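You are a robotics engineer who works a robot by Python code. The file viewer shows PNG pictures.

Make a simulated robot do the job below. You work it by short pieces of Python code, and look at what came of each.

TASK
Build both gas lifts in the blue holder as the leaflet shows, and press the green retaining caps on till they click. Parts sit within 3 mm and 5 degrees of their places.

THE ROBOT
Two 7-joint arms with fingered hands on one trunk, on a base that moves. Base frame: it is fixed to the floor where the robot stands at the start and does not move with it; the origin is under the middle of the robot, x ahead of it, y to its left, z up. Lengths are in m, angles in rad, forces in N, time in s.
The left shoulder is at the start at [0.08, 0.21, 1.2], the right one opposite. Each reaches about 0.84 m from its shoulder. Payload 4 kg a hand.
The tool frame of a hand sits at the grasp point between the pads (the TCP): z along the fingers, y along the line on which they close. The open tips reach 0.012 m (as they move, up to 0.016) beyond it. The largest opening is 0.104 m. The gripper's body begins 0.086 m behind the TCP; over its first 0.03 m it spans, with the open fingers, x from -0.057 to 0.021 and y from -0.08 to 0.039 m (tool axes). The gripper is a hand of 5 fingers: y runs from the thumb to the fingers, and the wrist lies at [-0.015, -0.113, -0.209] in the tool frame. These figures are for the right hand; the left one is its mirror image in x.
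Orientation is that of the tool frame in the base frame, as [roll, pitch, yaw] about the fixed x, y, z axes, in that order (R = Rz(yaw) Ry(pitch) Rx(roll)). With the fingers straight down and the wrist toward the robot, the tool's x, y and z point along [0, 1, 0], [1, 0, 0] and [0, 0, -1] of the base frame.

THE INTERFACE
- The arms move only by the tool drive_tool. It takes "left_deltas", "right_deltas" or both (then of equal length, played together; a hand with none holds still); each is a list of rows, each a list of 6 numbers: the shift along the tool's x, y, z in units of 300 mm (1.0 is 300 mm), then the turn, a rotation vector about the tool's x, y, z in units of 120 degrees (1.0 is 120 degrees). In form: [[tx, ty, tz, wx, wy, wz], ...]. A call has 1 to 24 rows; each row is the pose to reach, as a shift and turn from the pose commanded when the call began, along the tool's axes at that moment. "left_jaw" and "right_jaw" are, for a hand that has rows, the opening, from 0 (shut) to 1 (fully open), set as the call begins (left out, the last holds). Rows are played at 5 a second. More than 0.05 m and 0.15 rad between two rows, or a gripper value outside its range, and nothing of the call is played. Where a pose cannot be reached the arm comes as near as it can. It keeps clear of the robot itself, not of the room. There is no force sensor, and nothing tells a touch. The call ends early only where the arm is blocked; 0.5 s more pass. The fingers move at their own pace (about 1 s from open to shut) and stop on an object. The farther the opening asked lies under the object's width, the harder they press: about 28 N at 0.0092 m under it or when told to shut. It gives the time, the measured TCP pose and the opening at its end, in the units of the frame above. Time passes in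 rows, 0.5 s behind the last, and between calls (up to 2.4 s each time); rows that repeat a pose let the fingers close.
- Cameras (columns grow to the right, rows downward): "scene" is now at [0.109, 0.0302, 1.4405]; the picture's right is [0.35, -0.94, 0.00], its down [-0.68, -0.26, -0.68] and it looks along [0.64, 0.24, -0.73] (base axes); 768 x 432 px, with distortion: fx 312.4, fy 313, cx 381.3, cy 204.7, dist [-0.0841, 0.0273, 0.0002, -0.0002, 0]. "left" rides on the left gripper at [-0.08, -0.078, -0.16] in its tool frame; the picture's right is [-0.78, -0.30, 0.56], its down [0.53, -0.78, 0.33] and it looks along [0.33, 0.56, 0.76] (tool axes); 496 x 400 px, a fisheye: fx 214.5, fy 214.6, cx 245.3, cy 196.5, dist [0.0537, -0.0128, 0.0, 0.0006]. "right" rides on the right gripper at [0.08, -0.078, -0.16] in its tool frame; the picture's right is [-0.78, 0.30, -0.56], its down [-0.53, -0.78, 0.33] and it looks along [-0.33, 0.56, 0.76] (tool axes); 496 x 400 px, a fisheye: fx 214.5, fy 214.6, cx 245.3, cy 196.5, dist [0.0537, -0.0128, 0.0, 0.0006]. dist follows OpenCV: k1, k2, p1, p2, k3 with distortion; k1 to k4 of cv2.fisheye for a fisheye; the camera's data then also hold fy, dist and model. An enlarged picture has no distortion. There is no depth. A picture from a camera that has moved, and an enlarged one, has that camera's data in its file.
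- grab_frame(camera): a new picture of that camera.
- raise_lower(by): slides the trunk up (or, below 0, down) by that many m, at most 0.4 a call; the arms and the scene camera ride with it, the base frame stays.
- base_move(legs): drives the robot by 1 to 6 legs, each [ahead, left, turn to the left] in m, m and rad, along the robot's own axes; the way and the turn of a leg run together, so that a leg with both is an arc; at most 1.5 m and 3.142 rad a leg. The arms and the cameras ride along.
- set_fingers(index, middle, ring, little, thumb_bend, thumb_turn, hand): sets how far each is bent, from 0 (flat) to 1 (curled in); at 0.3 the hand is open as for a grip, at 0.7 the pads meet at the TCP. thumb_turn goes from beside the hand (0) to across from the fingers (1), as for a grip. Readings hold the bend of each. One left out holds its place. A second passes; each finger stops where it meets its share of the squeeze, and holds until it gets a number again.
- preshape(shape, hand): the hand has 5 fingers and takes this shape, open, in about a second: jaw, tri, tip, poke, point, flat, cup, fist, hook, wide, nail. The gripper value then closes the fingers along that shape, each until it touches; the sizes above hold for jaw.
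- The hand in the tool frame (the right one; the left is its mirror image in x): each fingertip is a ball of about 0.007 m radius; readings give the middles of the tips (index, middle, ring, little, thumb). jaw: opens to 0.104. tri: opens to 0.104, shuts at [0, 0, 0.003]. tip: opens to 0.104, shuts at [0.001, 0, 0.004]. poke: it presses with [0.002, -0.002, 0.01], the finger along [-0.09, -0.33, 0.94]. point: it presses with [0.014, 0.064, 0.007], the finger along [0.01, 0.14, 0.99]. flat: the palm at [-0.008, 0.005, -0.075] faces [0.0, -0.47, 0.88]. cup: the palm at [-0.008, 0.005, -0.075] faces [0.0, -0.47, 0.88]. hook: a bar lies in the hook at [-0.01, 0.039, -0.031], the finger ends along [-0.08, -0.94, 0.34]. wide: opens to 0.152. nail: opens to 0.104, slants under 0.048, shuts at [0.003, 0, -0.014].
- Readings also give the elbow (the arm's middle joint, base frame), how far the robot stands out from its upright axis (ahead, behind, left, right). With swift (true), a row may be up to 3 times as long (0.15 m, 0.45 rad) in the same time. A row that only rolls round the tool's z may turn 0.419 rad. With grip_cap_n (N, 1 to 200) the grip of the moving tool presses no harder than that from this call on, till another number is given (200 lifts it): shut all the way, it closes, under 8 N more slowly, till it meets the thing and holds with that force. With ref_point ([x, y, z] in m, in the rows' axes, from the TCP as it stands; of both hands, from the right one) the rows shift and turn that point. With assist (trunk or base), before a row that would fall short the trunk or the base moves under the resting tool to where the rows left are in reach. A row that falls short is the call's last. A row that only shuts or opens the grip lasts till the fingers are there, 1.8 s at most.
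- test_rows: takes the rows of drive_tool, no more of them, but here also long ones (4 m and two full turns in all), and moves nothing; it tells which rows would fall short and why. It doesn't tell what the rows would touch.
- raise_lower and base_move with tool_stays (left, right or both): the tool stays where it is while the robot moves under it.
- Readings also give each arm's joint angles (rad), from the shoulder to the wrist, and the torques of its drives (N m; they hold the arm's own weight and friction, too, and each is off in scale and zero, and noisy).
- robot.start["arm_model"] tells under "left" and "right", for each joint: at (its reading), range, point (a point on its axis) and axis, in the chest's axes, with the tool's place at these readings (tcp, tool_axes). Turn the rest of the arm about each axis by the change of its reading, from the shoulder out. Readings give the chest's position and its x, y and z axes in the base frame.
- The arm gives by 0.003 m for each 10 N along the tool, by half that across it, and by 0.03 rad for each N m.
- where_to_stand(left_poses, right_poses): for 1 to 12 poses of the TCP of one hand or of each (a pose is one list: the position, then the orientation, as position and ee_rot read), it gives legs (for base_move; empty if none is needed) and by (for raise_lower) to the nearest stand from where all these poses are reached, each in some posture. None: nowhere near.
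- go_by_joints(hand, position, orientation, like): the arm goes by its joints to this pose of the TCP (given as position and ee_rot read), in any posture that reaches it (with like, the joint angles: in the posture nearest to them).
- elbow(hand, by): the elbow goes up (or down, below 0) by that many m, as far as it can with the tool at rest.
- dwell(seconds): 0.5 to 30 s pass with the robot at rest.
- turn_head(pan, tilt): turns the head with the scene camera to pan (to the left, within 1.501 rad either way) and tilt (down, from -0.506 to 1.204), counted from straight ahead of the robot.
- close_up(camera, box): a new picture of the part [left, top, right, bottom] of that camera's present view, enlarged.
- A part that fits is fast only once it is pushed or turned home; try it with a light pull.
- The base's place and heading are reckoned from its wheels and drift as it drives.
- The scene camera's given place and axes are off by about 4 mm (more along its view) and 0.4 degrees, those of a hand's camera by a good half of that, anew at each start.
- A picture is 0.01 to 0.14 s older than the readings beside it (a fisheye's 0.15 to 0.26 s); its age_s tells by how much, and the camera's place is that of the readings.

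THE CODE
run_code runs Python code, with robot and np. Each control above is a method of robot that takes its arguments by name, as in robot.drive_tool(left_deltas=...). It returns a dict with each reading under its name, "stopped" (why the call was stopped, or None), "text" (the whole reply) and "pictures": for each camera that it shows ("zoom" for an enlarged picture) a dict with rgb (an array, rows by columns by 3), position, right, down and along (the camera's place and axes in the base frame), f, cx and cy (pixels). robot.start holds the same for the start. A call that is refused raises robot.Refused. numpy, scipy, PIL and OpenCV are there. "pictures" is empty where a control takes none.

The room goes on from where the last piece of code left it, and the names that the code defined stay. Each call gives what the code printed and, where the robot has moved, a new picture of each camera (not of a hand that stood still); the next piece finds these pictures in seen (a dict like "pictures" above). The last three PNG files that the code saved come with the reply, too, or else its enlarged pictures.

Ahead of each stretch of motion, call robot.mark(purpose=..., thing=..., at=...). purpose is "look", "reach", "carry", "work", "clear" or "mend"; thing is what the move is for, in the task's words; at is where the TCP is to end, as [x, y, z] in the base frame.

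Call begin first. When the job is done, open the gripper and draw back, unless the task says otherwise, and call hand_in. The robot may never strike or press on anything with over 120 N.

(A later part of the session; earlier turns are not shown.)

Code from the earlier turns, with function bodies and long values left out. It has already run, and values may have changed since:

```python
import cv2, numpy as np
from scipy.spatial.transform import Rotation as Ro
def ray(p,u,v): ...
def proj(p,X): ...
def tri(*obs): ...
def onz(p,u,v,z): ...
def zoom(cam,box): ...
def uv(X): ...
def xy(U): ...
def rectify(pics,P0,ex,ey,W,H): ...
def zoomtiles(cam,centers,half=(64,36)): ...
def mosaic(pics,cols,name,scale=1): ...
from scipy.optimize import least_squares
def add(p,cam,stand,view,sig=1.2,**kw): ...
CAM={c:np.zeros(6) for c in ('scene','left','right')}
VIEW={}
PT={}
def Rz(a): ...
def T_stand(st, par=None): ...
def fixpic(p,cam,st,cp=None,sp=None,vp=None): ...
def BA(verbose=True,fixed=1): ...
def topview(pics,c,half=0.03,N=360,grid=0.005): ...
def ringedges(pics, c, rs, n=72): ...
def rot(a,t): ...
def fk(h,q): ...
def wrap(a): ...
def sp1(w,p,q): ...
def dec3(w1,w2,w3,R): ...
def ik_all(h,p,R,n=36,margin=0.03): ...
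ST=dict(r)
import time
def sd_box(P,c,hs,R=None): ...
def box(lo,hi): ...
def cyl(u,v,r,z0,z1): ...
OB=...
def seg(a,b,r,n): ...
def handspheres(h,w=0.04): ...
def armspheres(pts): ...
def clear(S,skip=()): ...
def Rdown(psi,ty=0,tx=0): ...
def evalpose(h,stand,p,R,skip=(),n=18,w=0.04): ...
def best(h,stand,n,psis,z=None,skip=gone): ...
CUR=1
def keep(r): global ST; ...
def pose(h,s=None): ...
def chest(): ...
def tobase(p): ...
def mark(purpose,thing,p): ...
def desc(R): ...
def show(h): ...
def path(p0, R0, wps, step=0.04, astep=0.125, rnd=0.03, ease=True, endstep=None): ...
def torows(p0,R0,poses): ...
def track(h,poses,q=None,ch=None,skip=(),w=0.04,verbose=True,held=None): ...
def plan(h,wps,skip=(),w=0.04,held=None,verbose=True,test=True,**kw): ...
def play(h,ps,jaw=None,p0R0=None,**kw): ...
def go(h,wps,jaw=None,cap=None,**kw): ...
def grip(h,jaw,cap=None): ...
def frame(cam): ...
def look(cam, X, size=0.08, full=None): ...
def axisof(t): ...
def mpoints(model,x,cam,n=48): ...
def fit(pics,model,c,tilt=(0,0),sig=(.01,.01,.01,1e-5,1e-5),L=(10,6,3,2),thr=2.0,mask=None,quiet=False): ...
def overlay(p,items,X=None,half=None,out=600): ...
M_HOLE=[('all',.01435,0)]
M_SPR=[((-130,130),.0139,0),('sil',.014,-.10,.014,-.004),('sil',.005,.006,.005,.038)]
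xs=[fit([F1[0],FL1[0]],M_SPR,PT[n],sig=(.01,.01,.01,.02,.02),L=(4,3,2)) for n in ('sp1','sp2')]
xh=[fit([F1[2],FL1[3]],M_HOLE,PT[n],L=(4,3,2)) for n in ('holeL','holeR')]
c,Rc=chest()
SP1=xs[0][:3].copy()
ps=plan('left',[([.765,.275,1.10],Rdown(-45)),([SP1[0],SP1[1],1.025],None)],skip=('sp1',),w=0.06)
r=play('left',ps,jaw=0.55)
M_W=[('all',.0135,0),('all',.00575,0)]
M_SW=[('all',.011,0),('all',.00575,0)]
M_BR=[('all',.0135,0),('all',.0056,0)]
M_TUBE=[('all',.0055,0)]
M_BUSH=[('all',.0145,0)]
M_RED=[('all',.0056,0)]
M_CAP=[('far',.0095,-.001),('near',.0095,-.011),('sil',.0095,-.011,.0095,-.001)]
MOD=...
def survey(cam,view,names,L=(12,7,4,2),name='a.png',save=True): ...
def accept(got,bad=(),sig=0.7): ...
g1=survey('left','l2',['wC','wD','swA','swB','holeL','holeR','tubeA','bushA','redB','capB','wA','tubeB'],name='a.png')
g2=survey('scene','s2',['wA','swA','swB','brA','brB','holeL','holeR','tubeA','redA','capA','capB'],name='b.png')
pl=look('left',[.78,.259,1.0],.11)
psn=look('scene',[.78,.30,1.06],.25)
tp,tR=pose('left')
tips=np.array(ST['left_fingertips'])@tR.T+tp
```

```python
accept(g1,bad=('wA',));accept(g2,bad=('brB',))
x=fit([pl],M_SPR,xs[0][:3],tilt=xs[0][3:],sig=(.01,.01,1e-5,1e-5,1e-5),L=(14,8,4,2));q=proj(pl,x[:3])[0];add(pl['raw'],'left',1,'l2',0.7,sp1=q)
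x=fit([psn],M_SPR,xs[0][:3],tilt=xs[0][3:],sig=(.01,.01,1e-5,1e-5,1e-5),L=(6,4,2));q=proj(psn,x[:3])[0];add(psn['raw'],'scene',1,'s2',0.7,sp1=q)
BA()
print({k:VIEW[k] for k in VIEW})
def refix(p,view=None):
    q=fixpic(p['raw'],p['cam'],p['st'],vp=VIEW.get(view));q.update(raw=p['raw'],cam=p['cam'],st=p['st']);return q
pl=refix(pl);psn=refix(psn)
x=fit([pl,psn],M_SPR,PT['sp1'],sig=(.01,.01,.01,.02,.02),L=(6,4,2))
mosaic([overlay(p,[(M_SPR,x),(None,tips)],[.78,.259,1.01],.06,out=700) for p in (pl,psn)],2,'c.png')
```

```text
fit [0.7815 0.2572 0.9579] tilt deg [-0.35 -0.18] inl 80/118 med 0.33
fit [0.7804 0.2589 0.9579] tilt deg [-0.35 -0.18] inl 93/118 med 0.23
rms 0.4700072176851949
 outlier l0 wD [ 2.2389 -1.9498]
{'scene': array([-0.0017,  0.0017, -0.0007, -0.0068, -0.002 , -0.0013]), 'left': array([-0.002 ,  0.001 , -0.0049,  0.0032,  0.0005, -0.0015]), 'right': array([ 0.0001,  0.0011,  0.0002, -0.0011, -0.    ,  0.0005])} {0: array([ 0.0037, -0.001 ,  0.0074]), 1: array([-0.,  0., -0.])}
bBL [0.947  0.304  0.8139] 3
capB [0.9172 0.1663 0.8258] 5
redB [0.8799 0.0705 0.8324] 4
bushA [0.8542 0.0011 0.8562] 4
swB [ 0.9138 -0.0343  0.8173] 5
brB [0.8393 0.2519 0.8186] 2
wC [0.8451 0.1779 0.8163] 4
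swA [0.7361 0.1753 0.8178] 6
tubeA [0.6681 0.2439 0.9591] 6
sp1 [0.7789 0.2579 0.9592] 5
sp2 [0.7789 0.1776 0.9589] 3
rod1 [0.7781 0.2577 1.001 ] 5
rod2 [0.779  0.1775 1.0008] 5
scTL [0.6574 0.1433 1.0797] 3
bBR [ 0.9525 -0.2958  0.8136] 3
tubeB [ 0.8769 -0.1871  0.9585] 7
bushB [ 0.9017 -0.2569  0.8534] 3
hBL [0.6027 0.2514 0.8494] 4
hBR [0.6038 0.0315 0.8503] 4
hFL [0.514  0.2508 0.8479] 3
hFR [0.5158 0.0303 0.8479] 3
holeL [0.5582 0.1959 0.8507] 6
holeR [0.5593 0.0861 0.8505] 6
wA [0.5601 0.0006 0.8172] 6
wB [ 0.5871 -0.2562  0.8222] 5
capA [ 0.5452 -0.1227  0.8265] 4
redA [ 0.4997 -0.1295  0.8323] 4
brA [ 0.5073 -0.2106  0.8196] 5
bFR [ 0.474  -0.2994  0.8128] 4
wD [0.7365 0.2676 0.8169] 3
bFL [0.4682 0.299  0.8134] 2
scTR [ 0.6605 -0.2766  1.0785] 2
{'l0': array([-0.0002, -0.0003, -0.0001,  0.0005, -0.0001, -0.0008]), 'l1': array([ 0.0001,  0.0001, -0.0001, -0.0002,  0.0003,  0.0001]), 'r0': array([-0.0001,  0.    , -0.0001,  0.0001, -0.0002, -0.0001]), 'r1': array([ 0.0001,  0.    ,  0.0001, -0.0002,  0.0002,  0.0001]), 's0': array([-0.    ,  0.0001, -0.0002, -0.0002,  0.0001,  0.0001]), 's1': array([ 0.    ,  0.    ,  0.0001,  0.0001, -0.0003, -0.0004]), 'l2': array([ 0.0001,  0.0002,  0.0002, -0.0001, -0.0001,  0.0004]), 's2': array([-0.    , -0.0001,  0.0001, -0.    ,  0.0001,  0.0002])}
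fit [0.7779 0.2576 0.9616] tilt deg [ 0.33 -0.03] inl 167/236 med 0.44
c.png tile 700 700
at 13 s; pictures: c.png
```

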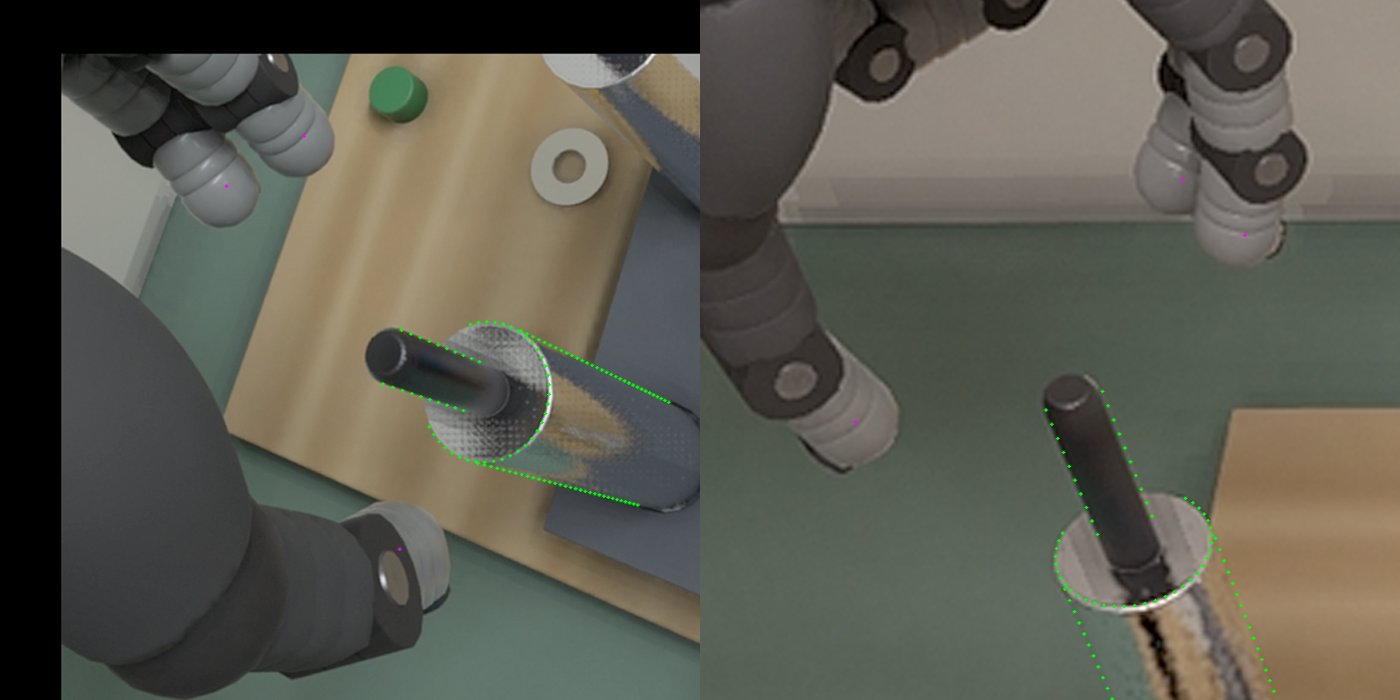

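```python
SP1=np.array([.7785,.2578,.960]);SP2=np.array([.7788,.1777,.960])
mark("reach","gas spring",[SP1[0],SP1[1],.946])
go('left',[([SP1[0],SP1[1],.946],Rdown(-45))],step=0.03)
grip('left',0.0,cap=20)
pl=look('left',[.78,.259,.95],.11);psn=look('scene',[.78,.26,.94],.16)
x=fit([pl,psn],M_SPR,SP1,sig=(.01,.01,.01,.02,.02),L=(6,4,2))
tp,tR=pose('left');tips=np.array(ST['left_fingertips'])@tR.T+tp
mosaic([overlay(p,[(M_SPR,x),(None,tips)],[.78,.259,.94],.08,out=700) for p in (pl,psn)],2,'c.png')
```

```text
left tcp [0.7786 0.2595 0.9475] psi,ty,tx [-44.94  -0.06   0.15] w 0.0563 elbow [0.404 0.359 1.15 ] q [0.639, 0.925, -0.902, 0.859, 1.168, -1.115, -0.906] tau [0.77, 13.59, 3.16, 4.21, 0.7, 0.58, -0.05] zc 1.34 t 14.8
left tcp [0.7791 0.2597 0.9474] psi,ty,tx [-44.94  -0.06   0.15] w 0.0184 elbow [0.406 0.362 1.152] q [0.639, 0.927, -0.902, 0.857, 1.169, -1.115, -0.908] tau [0.73, 14.41, 3.42, 5.02, 0.8, 0.63, -0.09] zc 1.34 t 17.1
[[-0.009, 0.0146, 0.0041], [0.0095, 0.0148, 0.0038], [0.0246, -0.0073, -0.0597], [0.0362, -0.0071, -0.0652], [-0.001, -0.0178, 0.0032]]
fit [0.7769 0.2586 0.9632] tilt deg [-2.62 -0.83] inl 131/236 med 0.52
c.png tile 700 700
at 17 s; pictures: scene, left, c.png
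```

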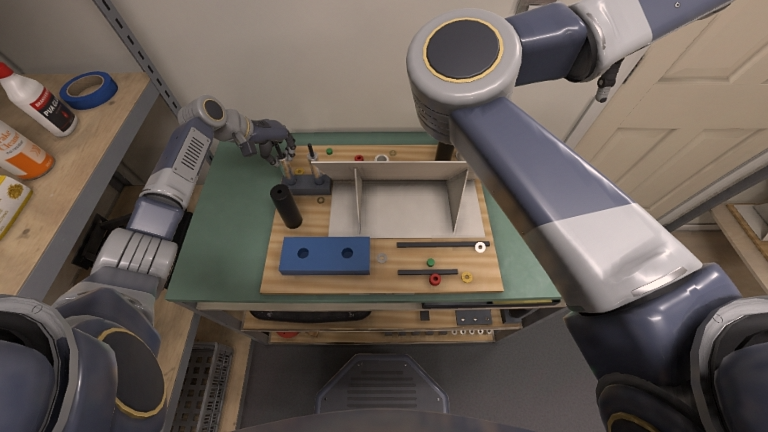

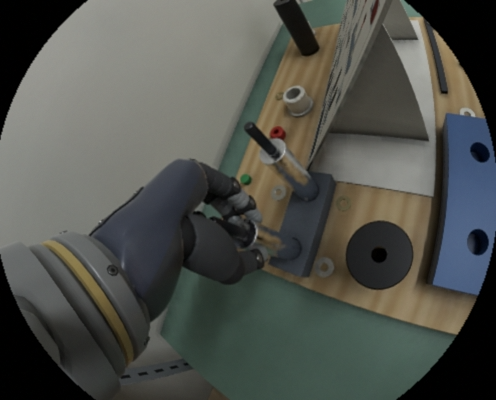

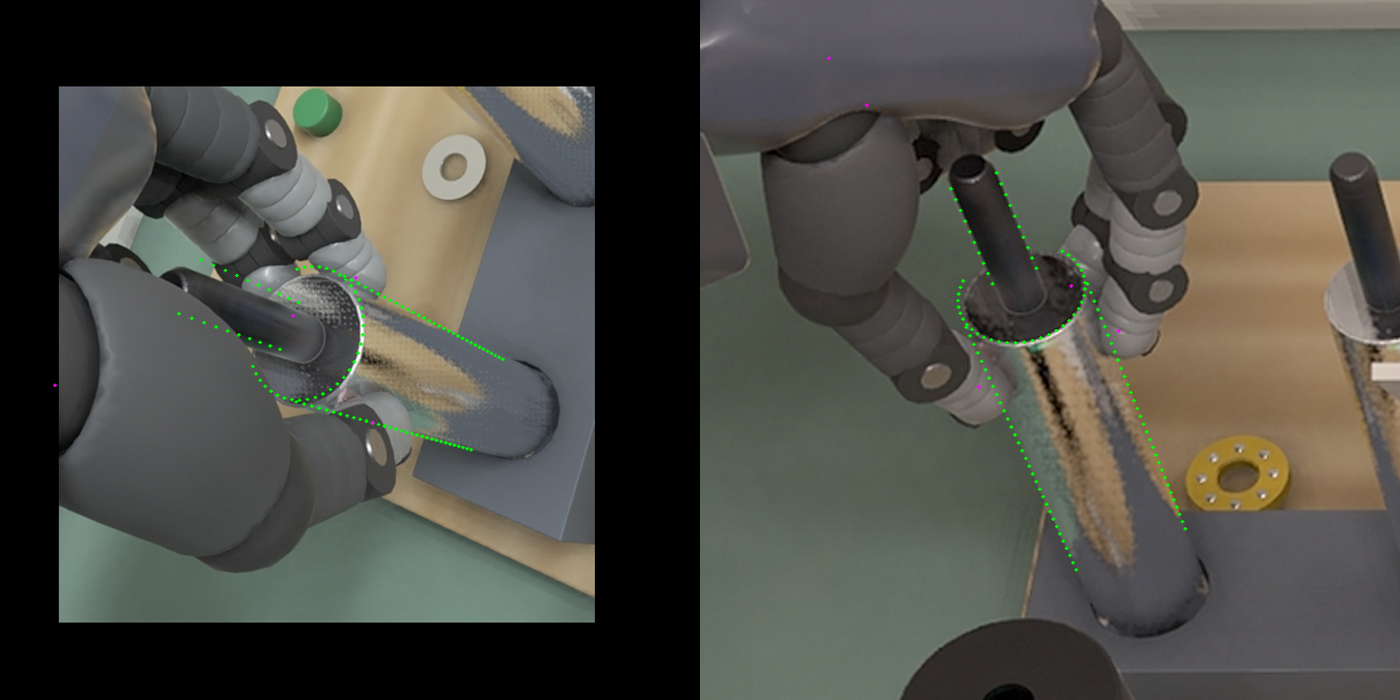

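```python
HL=PT['holeL'].copy();HR=PT['holeR'].copy()
held=seg([0,0,0],[0,0,.12],.014,8)
p,R=pose('left')
mark("carry","gas spring",[HR[0],HR[1],.95])
ps=plan('left',[([p[0],p[1],1.02],None),([.765,.255,1.11],None),([.635,.22,1.115],Rdown(-60)),([HR[0],HR[1]+.01,1.05],None),([HR[0],HR[1],.992],None)],skip=('sp1','liftL','liftR','stand'),w=0.028,held=held)
```

```text
rows 15 maxerr 0.0001 arm 0.135 screen hand 0.013 screen held 0.011 holder end q [ 1.    0.46 -1.32  1.89  0.81 -1.41 -0.52] elbow [0.282 0.327 1.069]
every row is in reach
left fingertips at the last pose, as now bent (base frame): [[0.507, 0.241, 0.988], [0.52, 0.256, 0.988], [0.513, 0.281, 1.052], [0.52, 0.29, 1.058], [0.488, 0.269, 0.989]]
at 17 s; pictures: scene
```

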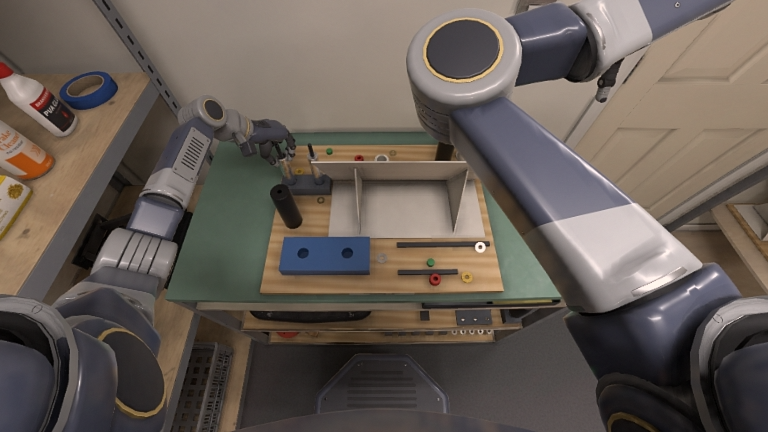

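```python
go('left',[([p[0],p[1],1.01],None)],step=0.02)
print(ST['left_fingertips'])
pl=look('left',[.78,.259,.95],.16);psn=look('scene',[.78,.26,.96],.22)
mosaic([overlay(q,[],out=700) for q in (pl,psn)],2,'c.png')
```

```text
left tcp [0.779  0.2572 1.0103] psi,ty,tx [-44.94  -0.06   0.15] w 0.0176 elbow [0.41  0.373 1.166] q [0.661, 0.995, -0.878, 0.979, 1.152, -1.236, -0.789] tau [0.41, 16.13, 3.92, 4.94, 0.93, 0.77, 0.0] zc 1.34 t 18.5
[[-0.009, 0.0146, 0.0041], [0.0095, 0.0148, 0.0038], [0.0255, -0.0032, -0.0661], [0.037, -0.0054, -0.0705], [-0.0001, -0.0181, 0.0024]]
c.png tile 700 700
at 19 s; pictures: scene, left, c.png
```

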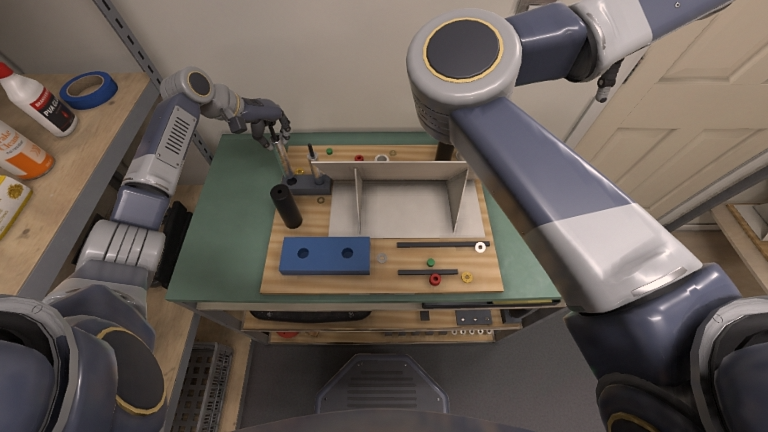

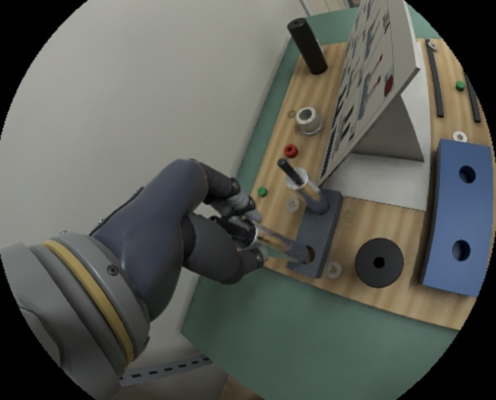

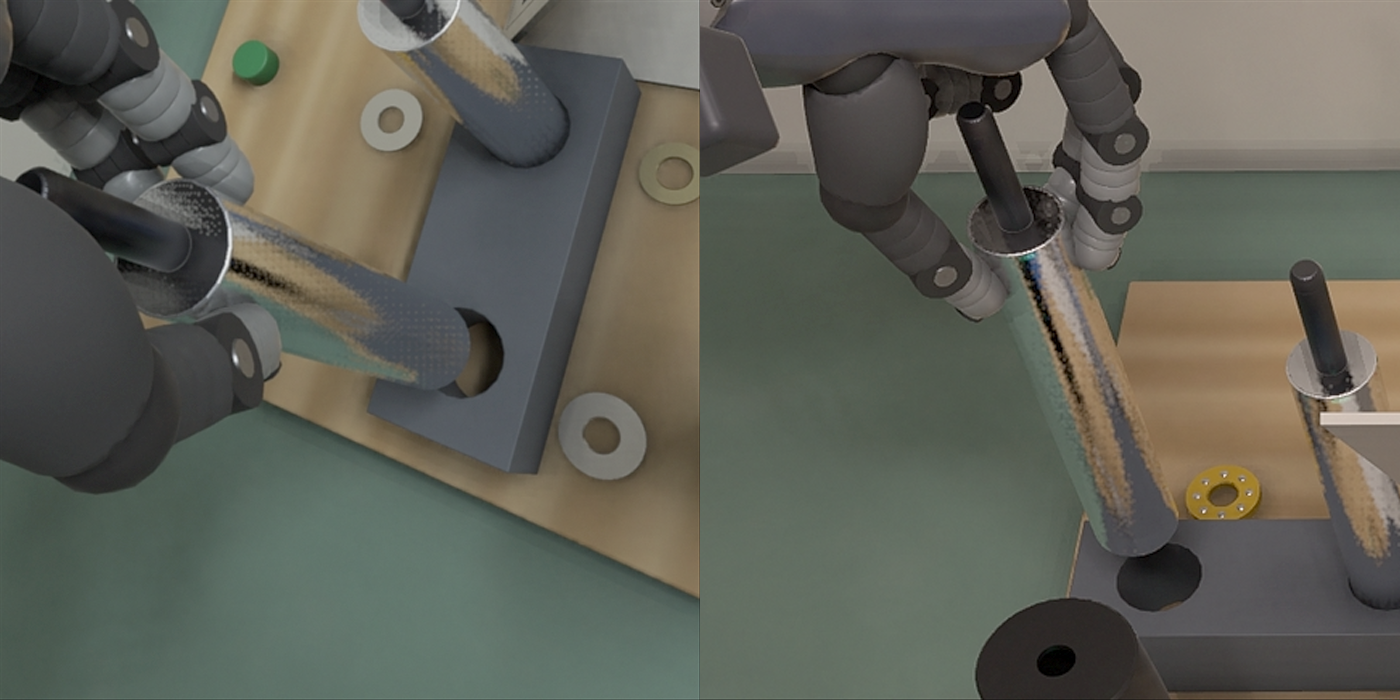

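```python
held=seg([0,0,0],[0,0,.122],.014,8)
ps=plan('left',[([.77,.256,1.115],None),([.635,.22,1.12],Rdown(-65)),([HR[0],HR[1]+.01,1.05],Rdown(-75)),([HR[0],HR[1],.992],None)],skip=('sp1','liftL','liftR','stand'),w=0.028,held=held,test=False)
play('left',ps)
pl=look('left',[HR[0],HR[1],.91],.15);psn=look('scene',[HR[0],HR[1],.93],.16)
mosaic([overlay(q,[(M_HOLE,[*HR,0,0])],out=700) for q in (pl,psn)],2,'c.png')
```

```text
rows 14 maxerr 0.0001 arm 0.117 screen hand 0.013 screen held 0.009 holder end q [ 0.9   0.54 -1.23  1.79  1.   -1.47 -0.76] elbow [0.306 0.336 1.079]
left tcp [0.5592 0.0882 0.9939] psi,ty,tx [-75.42   0.    -0.21] w 0.0172 elbow [0.306 0.341 1.076] q [0.922, 0.557, -1.248, 1.801, 1.025, -1.468, -0.756] tau [0.3, 6.44, 2.8, 4.75, 0.94, 0.87, 0.01] zc 1.339 t 21.9
c.png tile 700 700
at 22 s; pictures: scene, left, c.png
```

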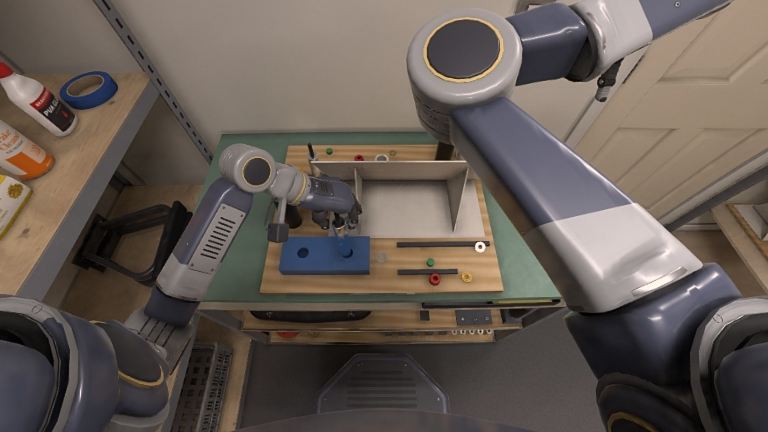

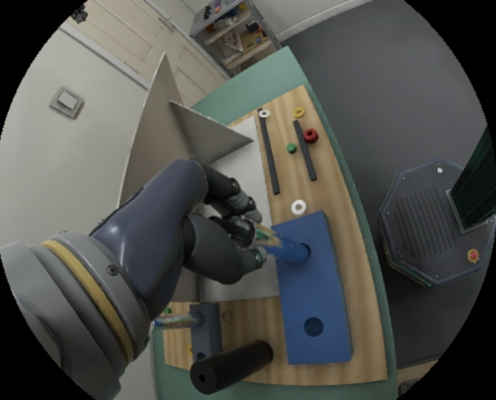

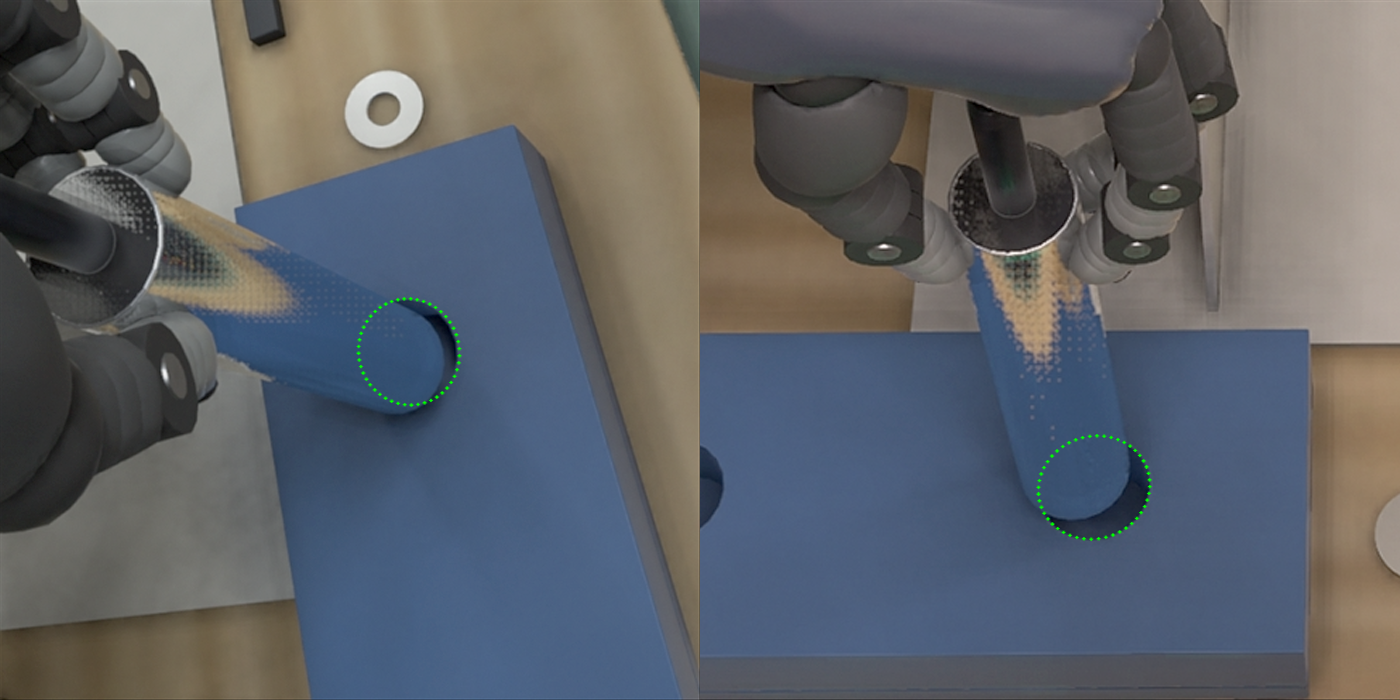

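```python
g1=survey('left','l3',['wA','holeL','brA','redA','capA','swA','tubeA'],name='a.png');accept(g1)
BA(verbose=False);print(CAM,PT['holeL'],PT['holeR'],PT['wA'],PT['swA'])
HL=PT['holeL'].copy();HR=PT['holeR'].copy()
pl=refix(pl,'l3');psn=refix(psn)
def MS(r,Ln=.145): return [('near',r,0),('sil',r,0.002,r,.11),((-110,110),r,Ln),('sil',.005,Ln+.004,.005,Ln+.02)]
for rr_ in (.013,.0135,.014):
  for Ln in (.143,.145,.147):
    print(rr_,Ln,end=' ');x=fit([pl,psn],MS(rr_,Ln),[HR[0],HR[1]+.003,.861],sig=(.01,.01,.01,.03,.03),L=(10,6,4,2),thr=1.5)
x=fit([pl,psn],MS(.0135),[HR[0],HR[1]+.003,.861],sig=(.01,.01,.01,.03,.03),L=(10,6,4,2),thr=1.5)
mosaic([overlay(q,[(MS(.0135),x),(M_HOLE,[*HR,0,0])],out=750) for q in (pl,psn)],2,'c.png')
```

```text
wA [ 0.9 -0.   0. ]; holeL [ 0.6  0.3 -0. ]; brA [ 1.5  0.3 -0. ]; redA [ 1.1 -0.4 -0. ]; capA [ 1.4 -0.2  0. ]; swA [1.1 0.6 0. ]; tubeA [ 0.8  0.7 -0. ]; 
a.png tile 300 300
rms 0.46574924758793645
 outlier l0 wD [ 2.2489 -1.9618]
{'scene': array([-0.0015,  0.0013, -0.0004, -0.0067, -0.0017, -0.0014]), 'left': array([-0.0021,  0.0006, -0.0045,  0.0044,  0.0011, -0.0011]), 'right': array([ 0.0003,  0.0011,  0.0004, -0.0009,  0.0001,  0.0004])} [0.5587 0.1953 0.8508] [0.5597 0.0855 0.8509] [0.5604 0.     0.8178] [0.7364 0.1746 0.8182]
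0.013 0.143 fit [0.5577 0.0895 0.8643] tilt deg [ 0.16 -0.44] inl 164/262 med 0.66
0.013 0.145 fit [0.5584 0.0893 0.8625] tilt deg [-0.16 -0.33] inl 136/262 med 0.83
0.013 0.147 fit [0.5596 0.0887 0.8598] tilt deg [-0.43 -0.18] inl 146/262 med 0.64
0.0135 0.143 fit [0.5588 0.0891 0.8635] tilt deg [-0.21 -0.3 ] inl 183/262 med 0.65
0.0135 0.145 fit [0.5588 0.089  0.8634] tilt deg [-0.31 -0.24] inl 184/262 med 0.62
0.0135 0.147 fit [0.5596 0.0893 0.8616] tilt deg [-0.65 -0.33] inl 170/262 med 0.73
0.014 0.143 fit [0.5593 0.0891 0.8639] tilt deg [-0.26 -0.34] inl 229/262 med 0.27
0.014 0.145 fit [0.5594 0.089  0.8634] tilt deg [-0.28 -0.32] inl 211/262 med 0.41
0.014 0.147 fit [0.5597 0.0889 0.8625] tilt deg [-0.59 -0.2 ] inl 200/262 med 0.44
fit [0.5588 0.089  0.8634] tilt deg [-0.31 -0.24] inl 184/262 med 0.62
c.png tile 750 750
at 22 s; pictures: a.png, c.png
```

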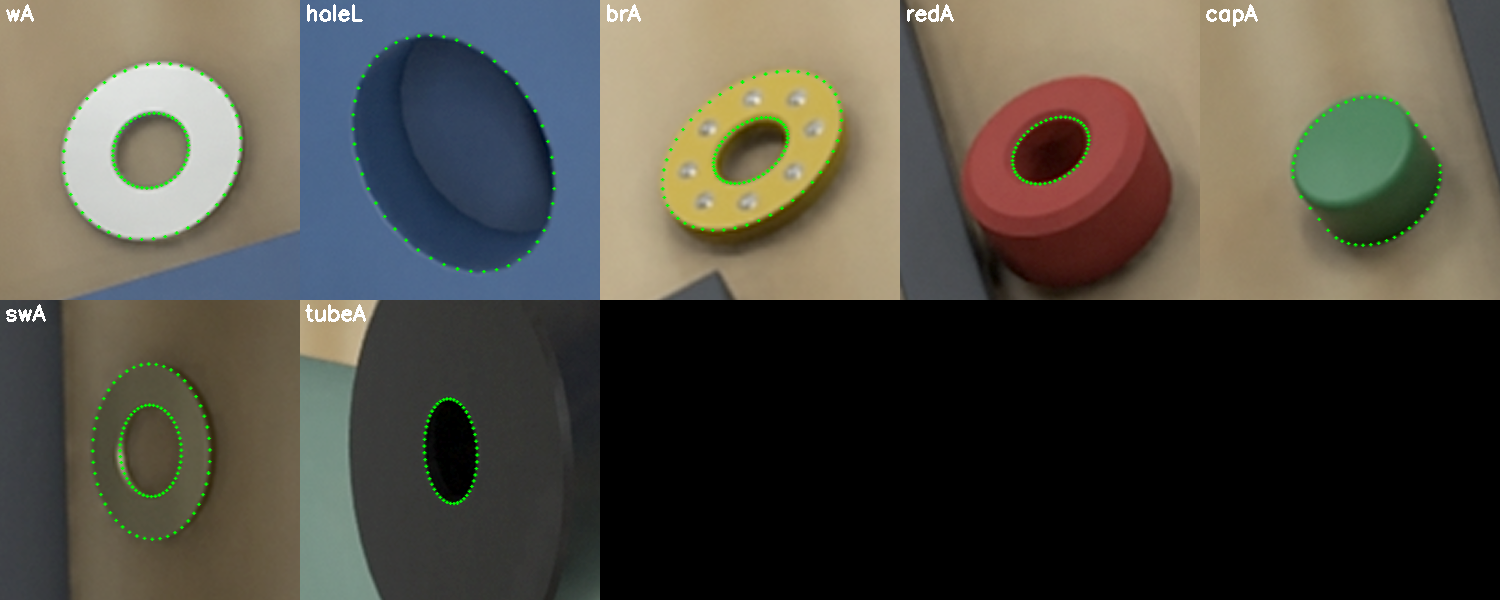

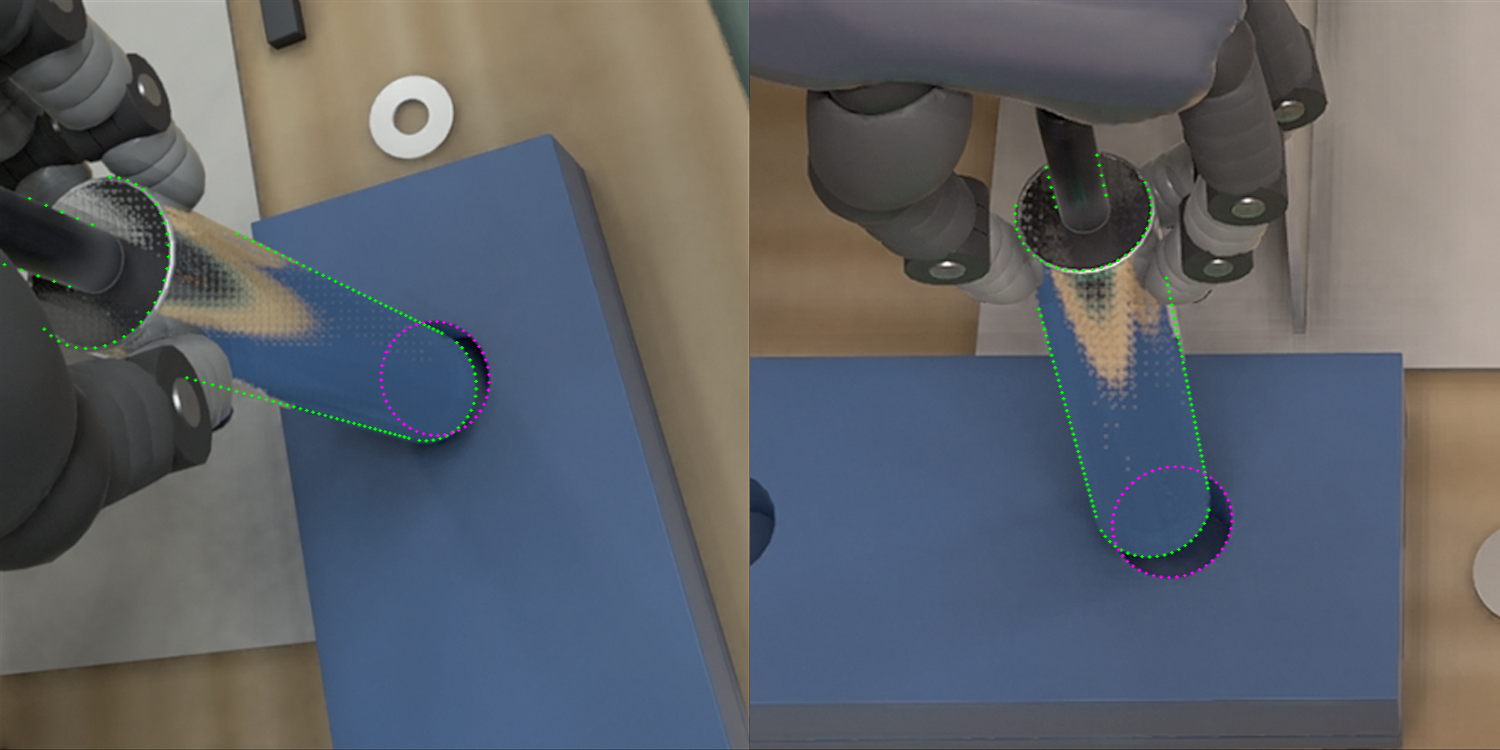

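```python
def nudge(h,d,tilt=None,about=None,step=0.012,jaw=None,cap=None,then=None):
    # relative move in the board frame; tilt=(tu,tv) of a held part's axis is taken out about the point 'about'
    p,R=pose(h);p1=p+np.array(d,float);R1=R
    if tilt is not None:
        a=axisof(tilt);k=np.cross(a,[0,0,1.]);Q=Ro.from_rotvec(k).as_matrix();ab=p if about is None else np.array(about)
        p1=ab+Q@(p-ab)+np.array(d,float);R1=Q@R
    w=[(p1,R1)]
    if then is not None: w.append((p1+np.array(then,float),None))
    return go(h,w,jaw=jaw,cap=cap,step=step,rnd=0.002)
MSP=MS(.014,.143)
x=fit([pl,psn],MSP,[HR[0],HR[1]+.003,.863],sig=(.01,.01,.01,.03,.03),L=(6,4,2),thr=1.5)
nudge('left',[HR[0]-x[0],HR[1]-x[1],.854-x[2]],tilt=x[3:],about=x[:3])
pl=look('left',[HR[0],HR[1],.91],.15);psn=look('scene',[HR[0],HR[1],.93],.16)
x=fit([pl,psn],MSP,[HR[0],HR[1],.854],sig=(.01,.01,.01,.03,.03),L=(6,4,2),thr=1.5);print(x[:3]-HR)
mosaic([overlay(q,[(MSP,x),(M_HOLE,[*HR,0,0])],out=600) for q in (pl,psn)]+[overlay(q,[],HR,.025,out=600) for q in (pl,psn)],2,'c.png')
```

```text
fit [0.5591 0.0891 0.8645] tilt deg [-0.01 -0.42] inl 223/262 med 0.39
left tcp [0.5586 0.0844 0.9841] psi,ty,tx [-75.42  -0.    -0.09] w 0.0174 elbow [0.303 0.338 1.08 ] q [0.923, 0.538, -1.262, 1.784, 1.005, -1.449, -0.773] tau [1.15, 6.3, 2.74, 5.19, 0.93, 0.9, -0.04] zc 1.3389 t 22.4
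fit [0.5586 0.0862 0.8547] tilt deg [ 0.06 -0.41] inl 225/262 med 0.30
[-0.0011  0.0007  0.0038]
c.png tile 600 600
at 22 s; pictures: scene, left, c.png
```

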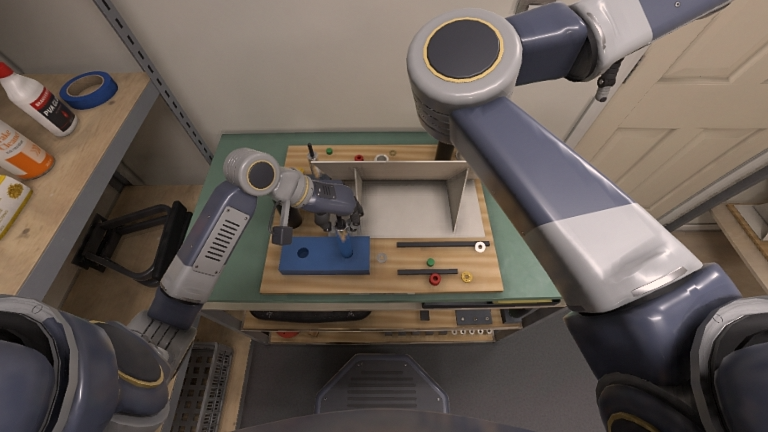

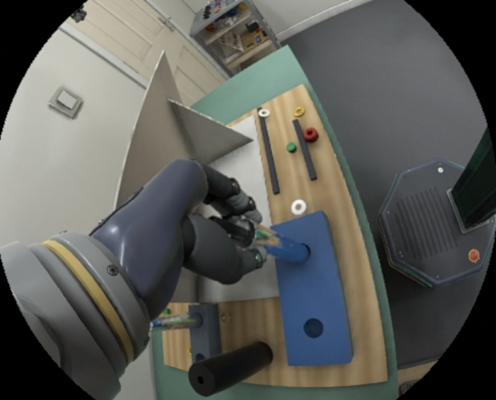

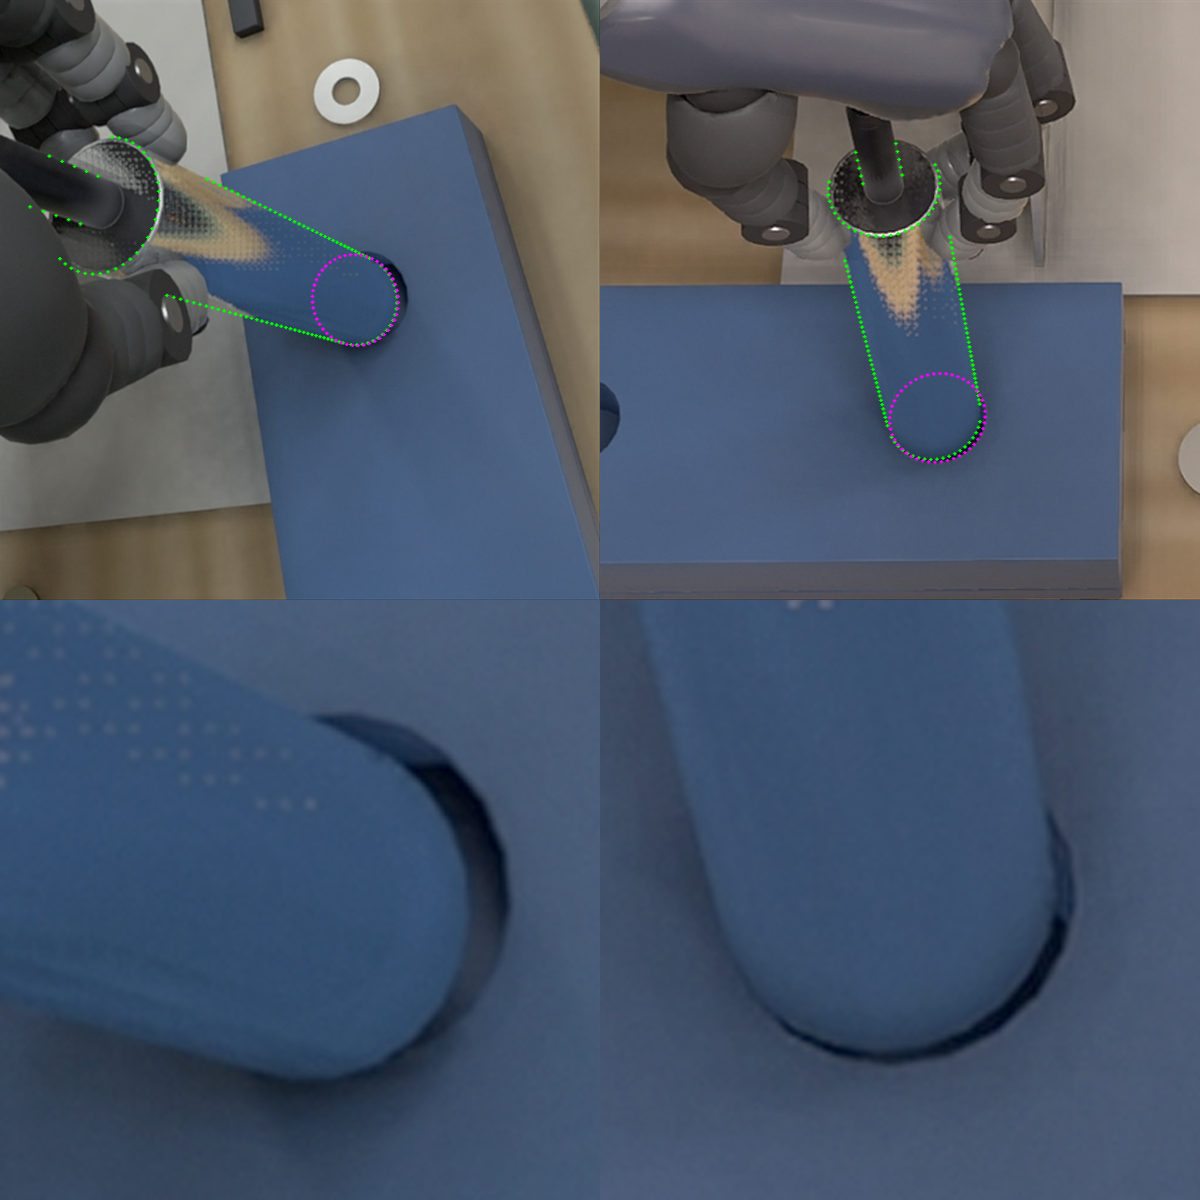

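```python
LM=['wA','wC','wD','swA','swB','brA','brB','holeL','holeR','tubeA','tubeB','bushA','bushB','redA','redB','capA','capB']
def visible(h_skip,cam_pos,X,name):
    t=np.linspace(0.03,0.96,60)[:,None];P=cam_pos+(X+[0,0,.002]-cam_pos)*t
    for k,f in OB.items():
        if k==name or k in h_skip: continue
        if f(P).min()<0.001: return False
    return True
GONE={'sp1','liftL','liftR'}
def regview(cam,names=None,verbose=True,sigp=(.0012,.003),L=(16,8,4,2),keepobs=None):
    f=frame(cam);ff=fixpic(f,cam,CUR);H,W=f['rgb'].shape[:2];got=[]
    for n in (LM if names is None else names):
        d=PT[n]-ff['position'];c=proj(ff,PT[n])[0]
        if np.degrees(np.arccos(d@ff['along']/np.linalg.norm(d)))>(52 if cam!='scene' else 55) or not(8<c[0]<W-8 and 8<c[1]<H-8): continue
        if not visible(GONE|{'holder'} if n.startswith('hole') else GONE,ff['position'],PT[n],n): continue
        p=look(cam,PT[n],0.05,full=f)
        x=fit([p],MOD[n],PT[n],sig=(.02,.02,1e-5,1e-5,1e-5),L=L,quiet=True)
        ql=quality(p,MOD[n],x)
        if ql>0.72: got.append((n,p,proj(p,x[:3])[0]))
    sg=np.array([sigp[0]]*3+[sigp[1]]*3)
    def res(v): return np.concatenate([(proj(fixpic(p['raw'],cam,CUR,vp=v),PT[n])[0]-q)/0.8 for n,p,q in got]+[v/sg])
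    v=least_squares(res,np.zeros(6),loss='cauchy',f_scale=1.5,x_scale=sg).x
    e=np.linalg.norm(res(v)[:-6].reshape(-1,2),axis=1)*0.8
    if verbose: print(cam,'reg',np.round(v*1000,1),' '.join('%s:%.1f'%(g[0],k) for g,k in zip(got,e)))
    if keepobs:
        for (n,p,q),k in zip(got,e):
            if k<3: add(p['raw'],cam,CUR,keepobs,0.7,**{n:q})
    return f,v
def quality(p,mo,x):
    im=cv2.GaussianBlur(np.sqrt(p['rgb'].astype(np.float32)*128),(0,0),0.8)
    P,T=mpoints(mo,x,p['position']);q=proj(p,P);t=proj(p,P+T*1e-4)-q;t/=np.linalg.norm(t,axis=1)[:,None]+1e-12;nr=np.stack([-t[:,1],t[:,0]],1)
    s=np.arange(-4,4.01,0.5);Q=(q[:,None]+s[None,:,None]*nr[:,None]).astype(np.float32)
    g=cv2.remap(im,Q[...,0],Q[...,1],cv2.INTER_CUBIC,borderMode=cv2.BORDER_REPLICATE);g=np.linalg.norm(g[:,2:]-g[:,:-2],axis=2)
    return ((np.abs(s[1:-1][g.argmax(1)])<=1.5)&(g.max(1)>1.5)).mean()
def rlook(cam,X,size,reg=None,**kw):
    f,v=regview(cam,**kw) if reg is None else reg
    p=look(cam,X,size,full=f);q=fixpic(p['raw'],cam,CUR,vp=v);q.update(raw=p['raw'],cam=cam,st=CUR,reg=(f,v));return q
t=time.time()
pl=rlook('left',[HR[0],HR[1],.91],.15);psn=rlook('scene',[HR[0],HR[1],.93],.16);print(time.time()-t)
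x=fit([pl,psn],MSP,[HR[0],HR[1],.854],sig=(.01,.01,.01,.03,.03),L=(6,4,2),thr=1.5);print(x[:3]-HR)
mosaic([overlay(q,[(MSP,x),(M_HOLE,[*HR,0,0])],HR,.025,out=450) for q in (pl,psn)],2,'c.png')
```

```text
left reg [-3.8  0.2 -3.   0.9 -1.2 -0.4] wA:0.5 brA:0.2 redA:0.3 capA:0.2
scene reg [-0.2 -0.1  0.1 -0.1  0.3  0. ] wA:0.1 swB:0.1 brA:0.1 holeL:0.2 redA:0.4 redB:0.4 capA:0.2 capB:0.6
17.476834058761597
fit [0.5607 0.0869 0.8506] tilt deg [ 0.36 -0.46] inl 204/262 med 0.38
[ 0.001   0.0014 -0.0002]
c.png tile 450 450
at 22 s; pictures: c.png
```

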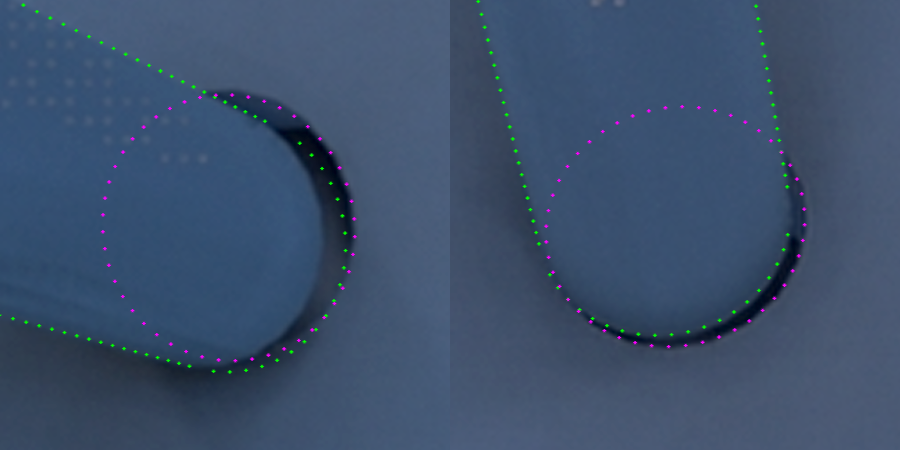

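```python
r=robot.grab_frame(camera='left');print(r['text'][:300],r['pictures']['left']['age_s'],r['pictures']['left']['position'])
keep(robot.dwell(seconds=0.5));show('left')
r=robot.grab_frame(camera='left');print(r['pictures']['left']['age_s'],r['pictures']['left']['position'])
pl=rlook('left',[HR[0],HR[1],.91],.15,names=['wA','brA','redA','capA','holeL','swA','tubeA']);psn=rlook('scene',[HR[0],HR[1],.93],.16,names=['wA','holeL','brA','swB'])
x=fit([pl,psn],MSP,[HR[0],HR[1],.854],sig=(.01,.01,.01,.03,.03),L=(10,6,4,2),thr=1.5);print(x[:3]-HR)
mosaic([overlay(q,[(MSP,x),(M_HOLE,[*HR,0,0])],HR,.025,out=450) for q in (pl,psn)],2,'c.png')
```

```text
taken 0.207 [0.3915 0.279  1.1445]
left tcp [0.5586 0.0845 0.9845] psi,ty,tx [-75.42   0.    -0.21] w 0.0173 elbow [0.299 0.339 1.08 ] q [0.925, 0.538, -1.26, 1.785, 1.005, -1.449, -0.773] tau [0.22, 6.59, 3.13, 5.34, 1.04, 0.89, -0.06] zc 1.339 t 22.9
0.214 [0.3913 0.2792 1.1447]
left reg [-0.2  0.1  1.3 -1.4 -1.   0.1] wA:0.1 brA:0.4 redA:0.3 capA:0.1 holeL:0.1 swA:0.1 tubeA:0.1
scene reg [-0.   0.  -0.   0.1  0.1  0.1] wA:0.1 holeL:0.1 brA:0.1 swB:0.1
fit [0.5595 0.0863 0.855 ] tilt deg [-0.03 -0.29] inl 219/262 med 0.46
[-0.0001  0.0008  0.0041]
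c.png tile 450 450
at 23 s; pictures: scene, c.png
```

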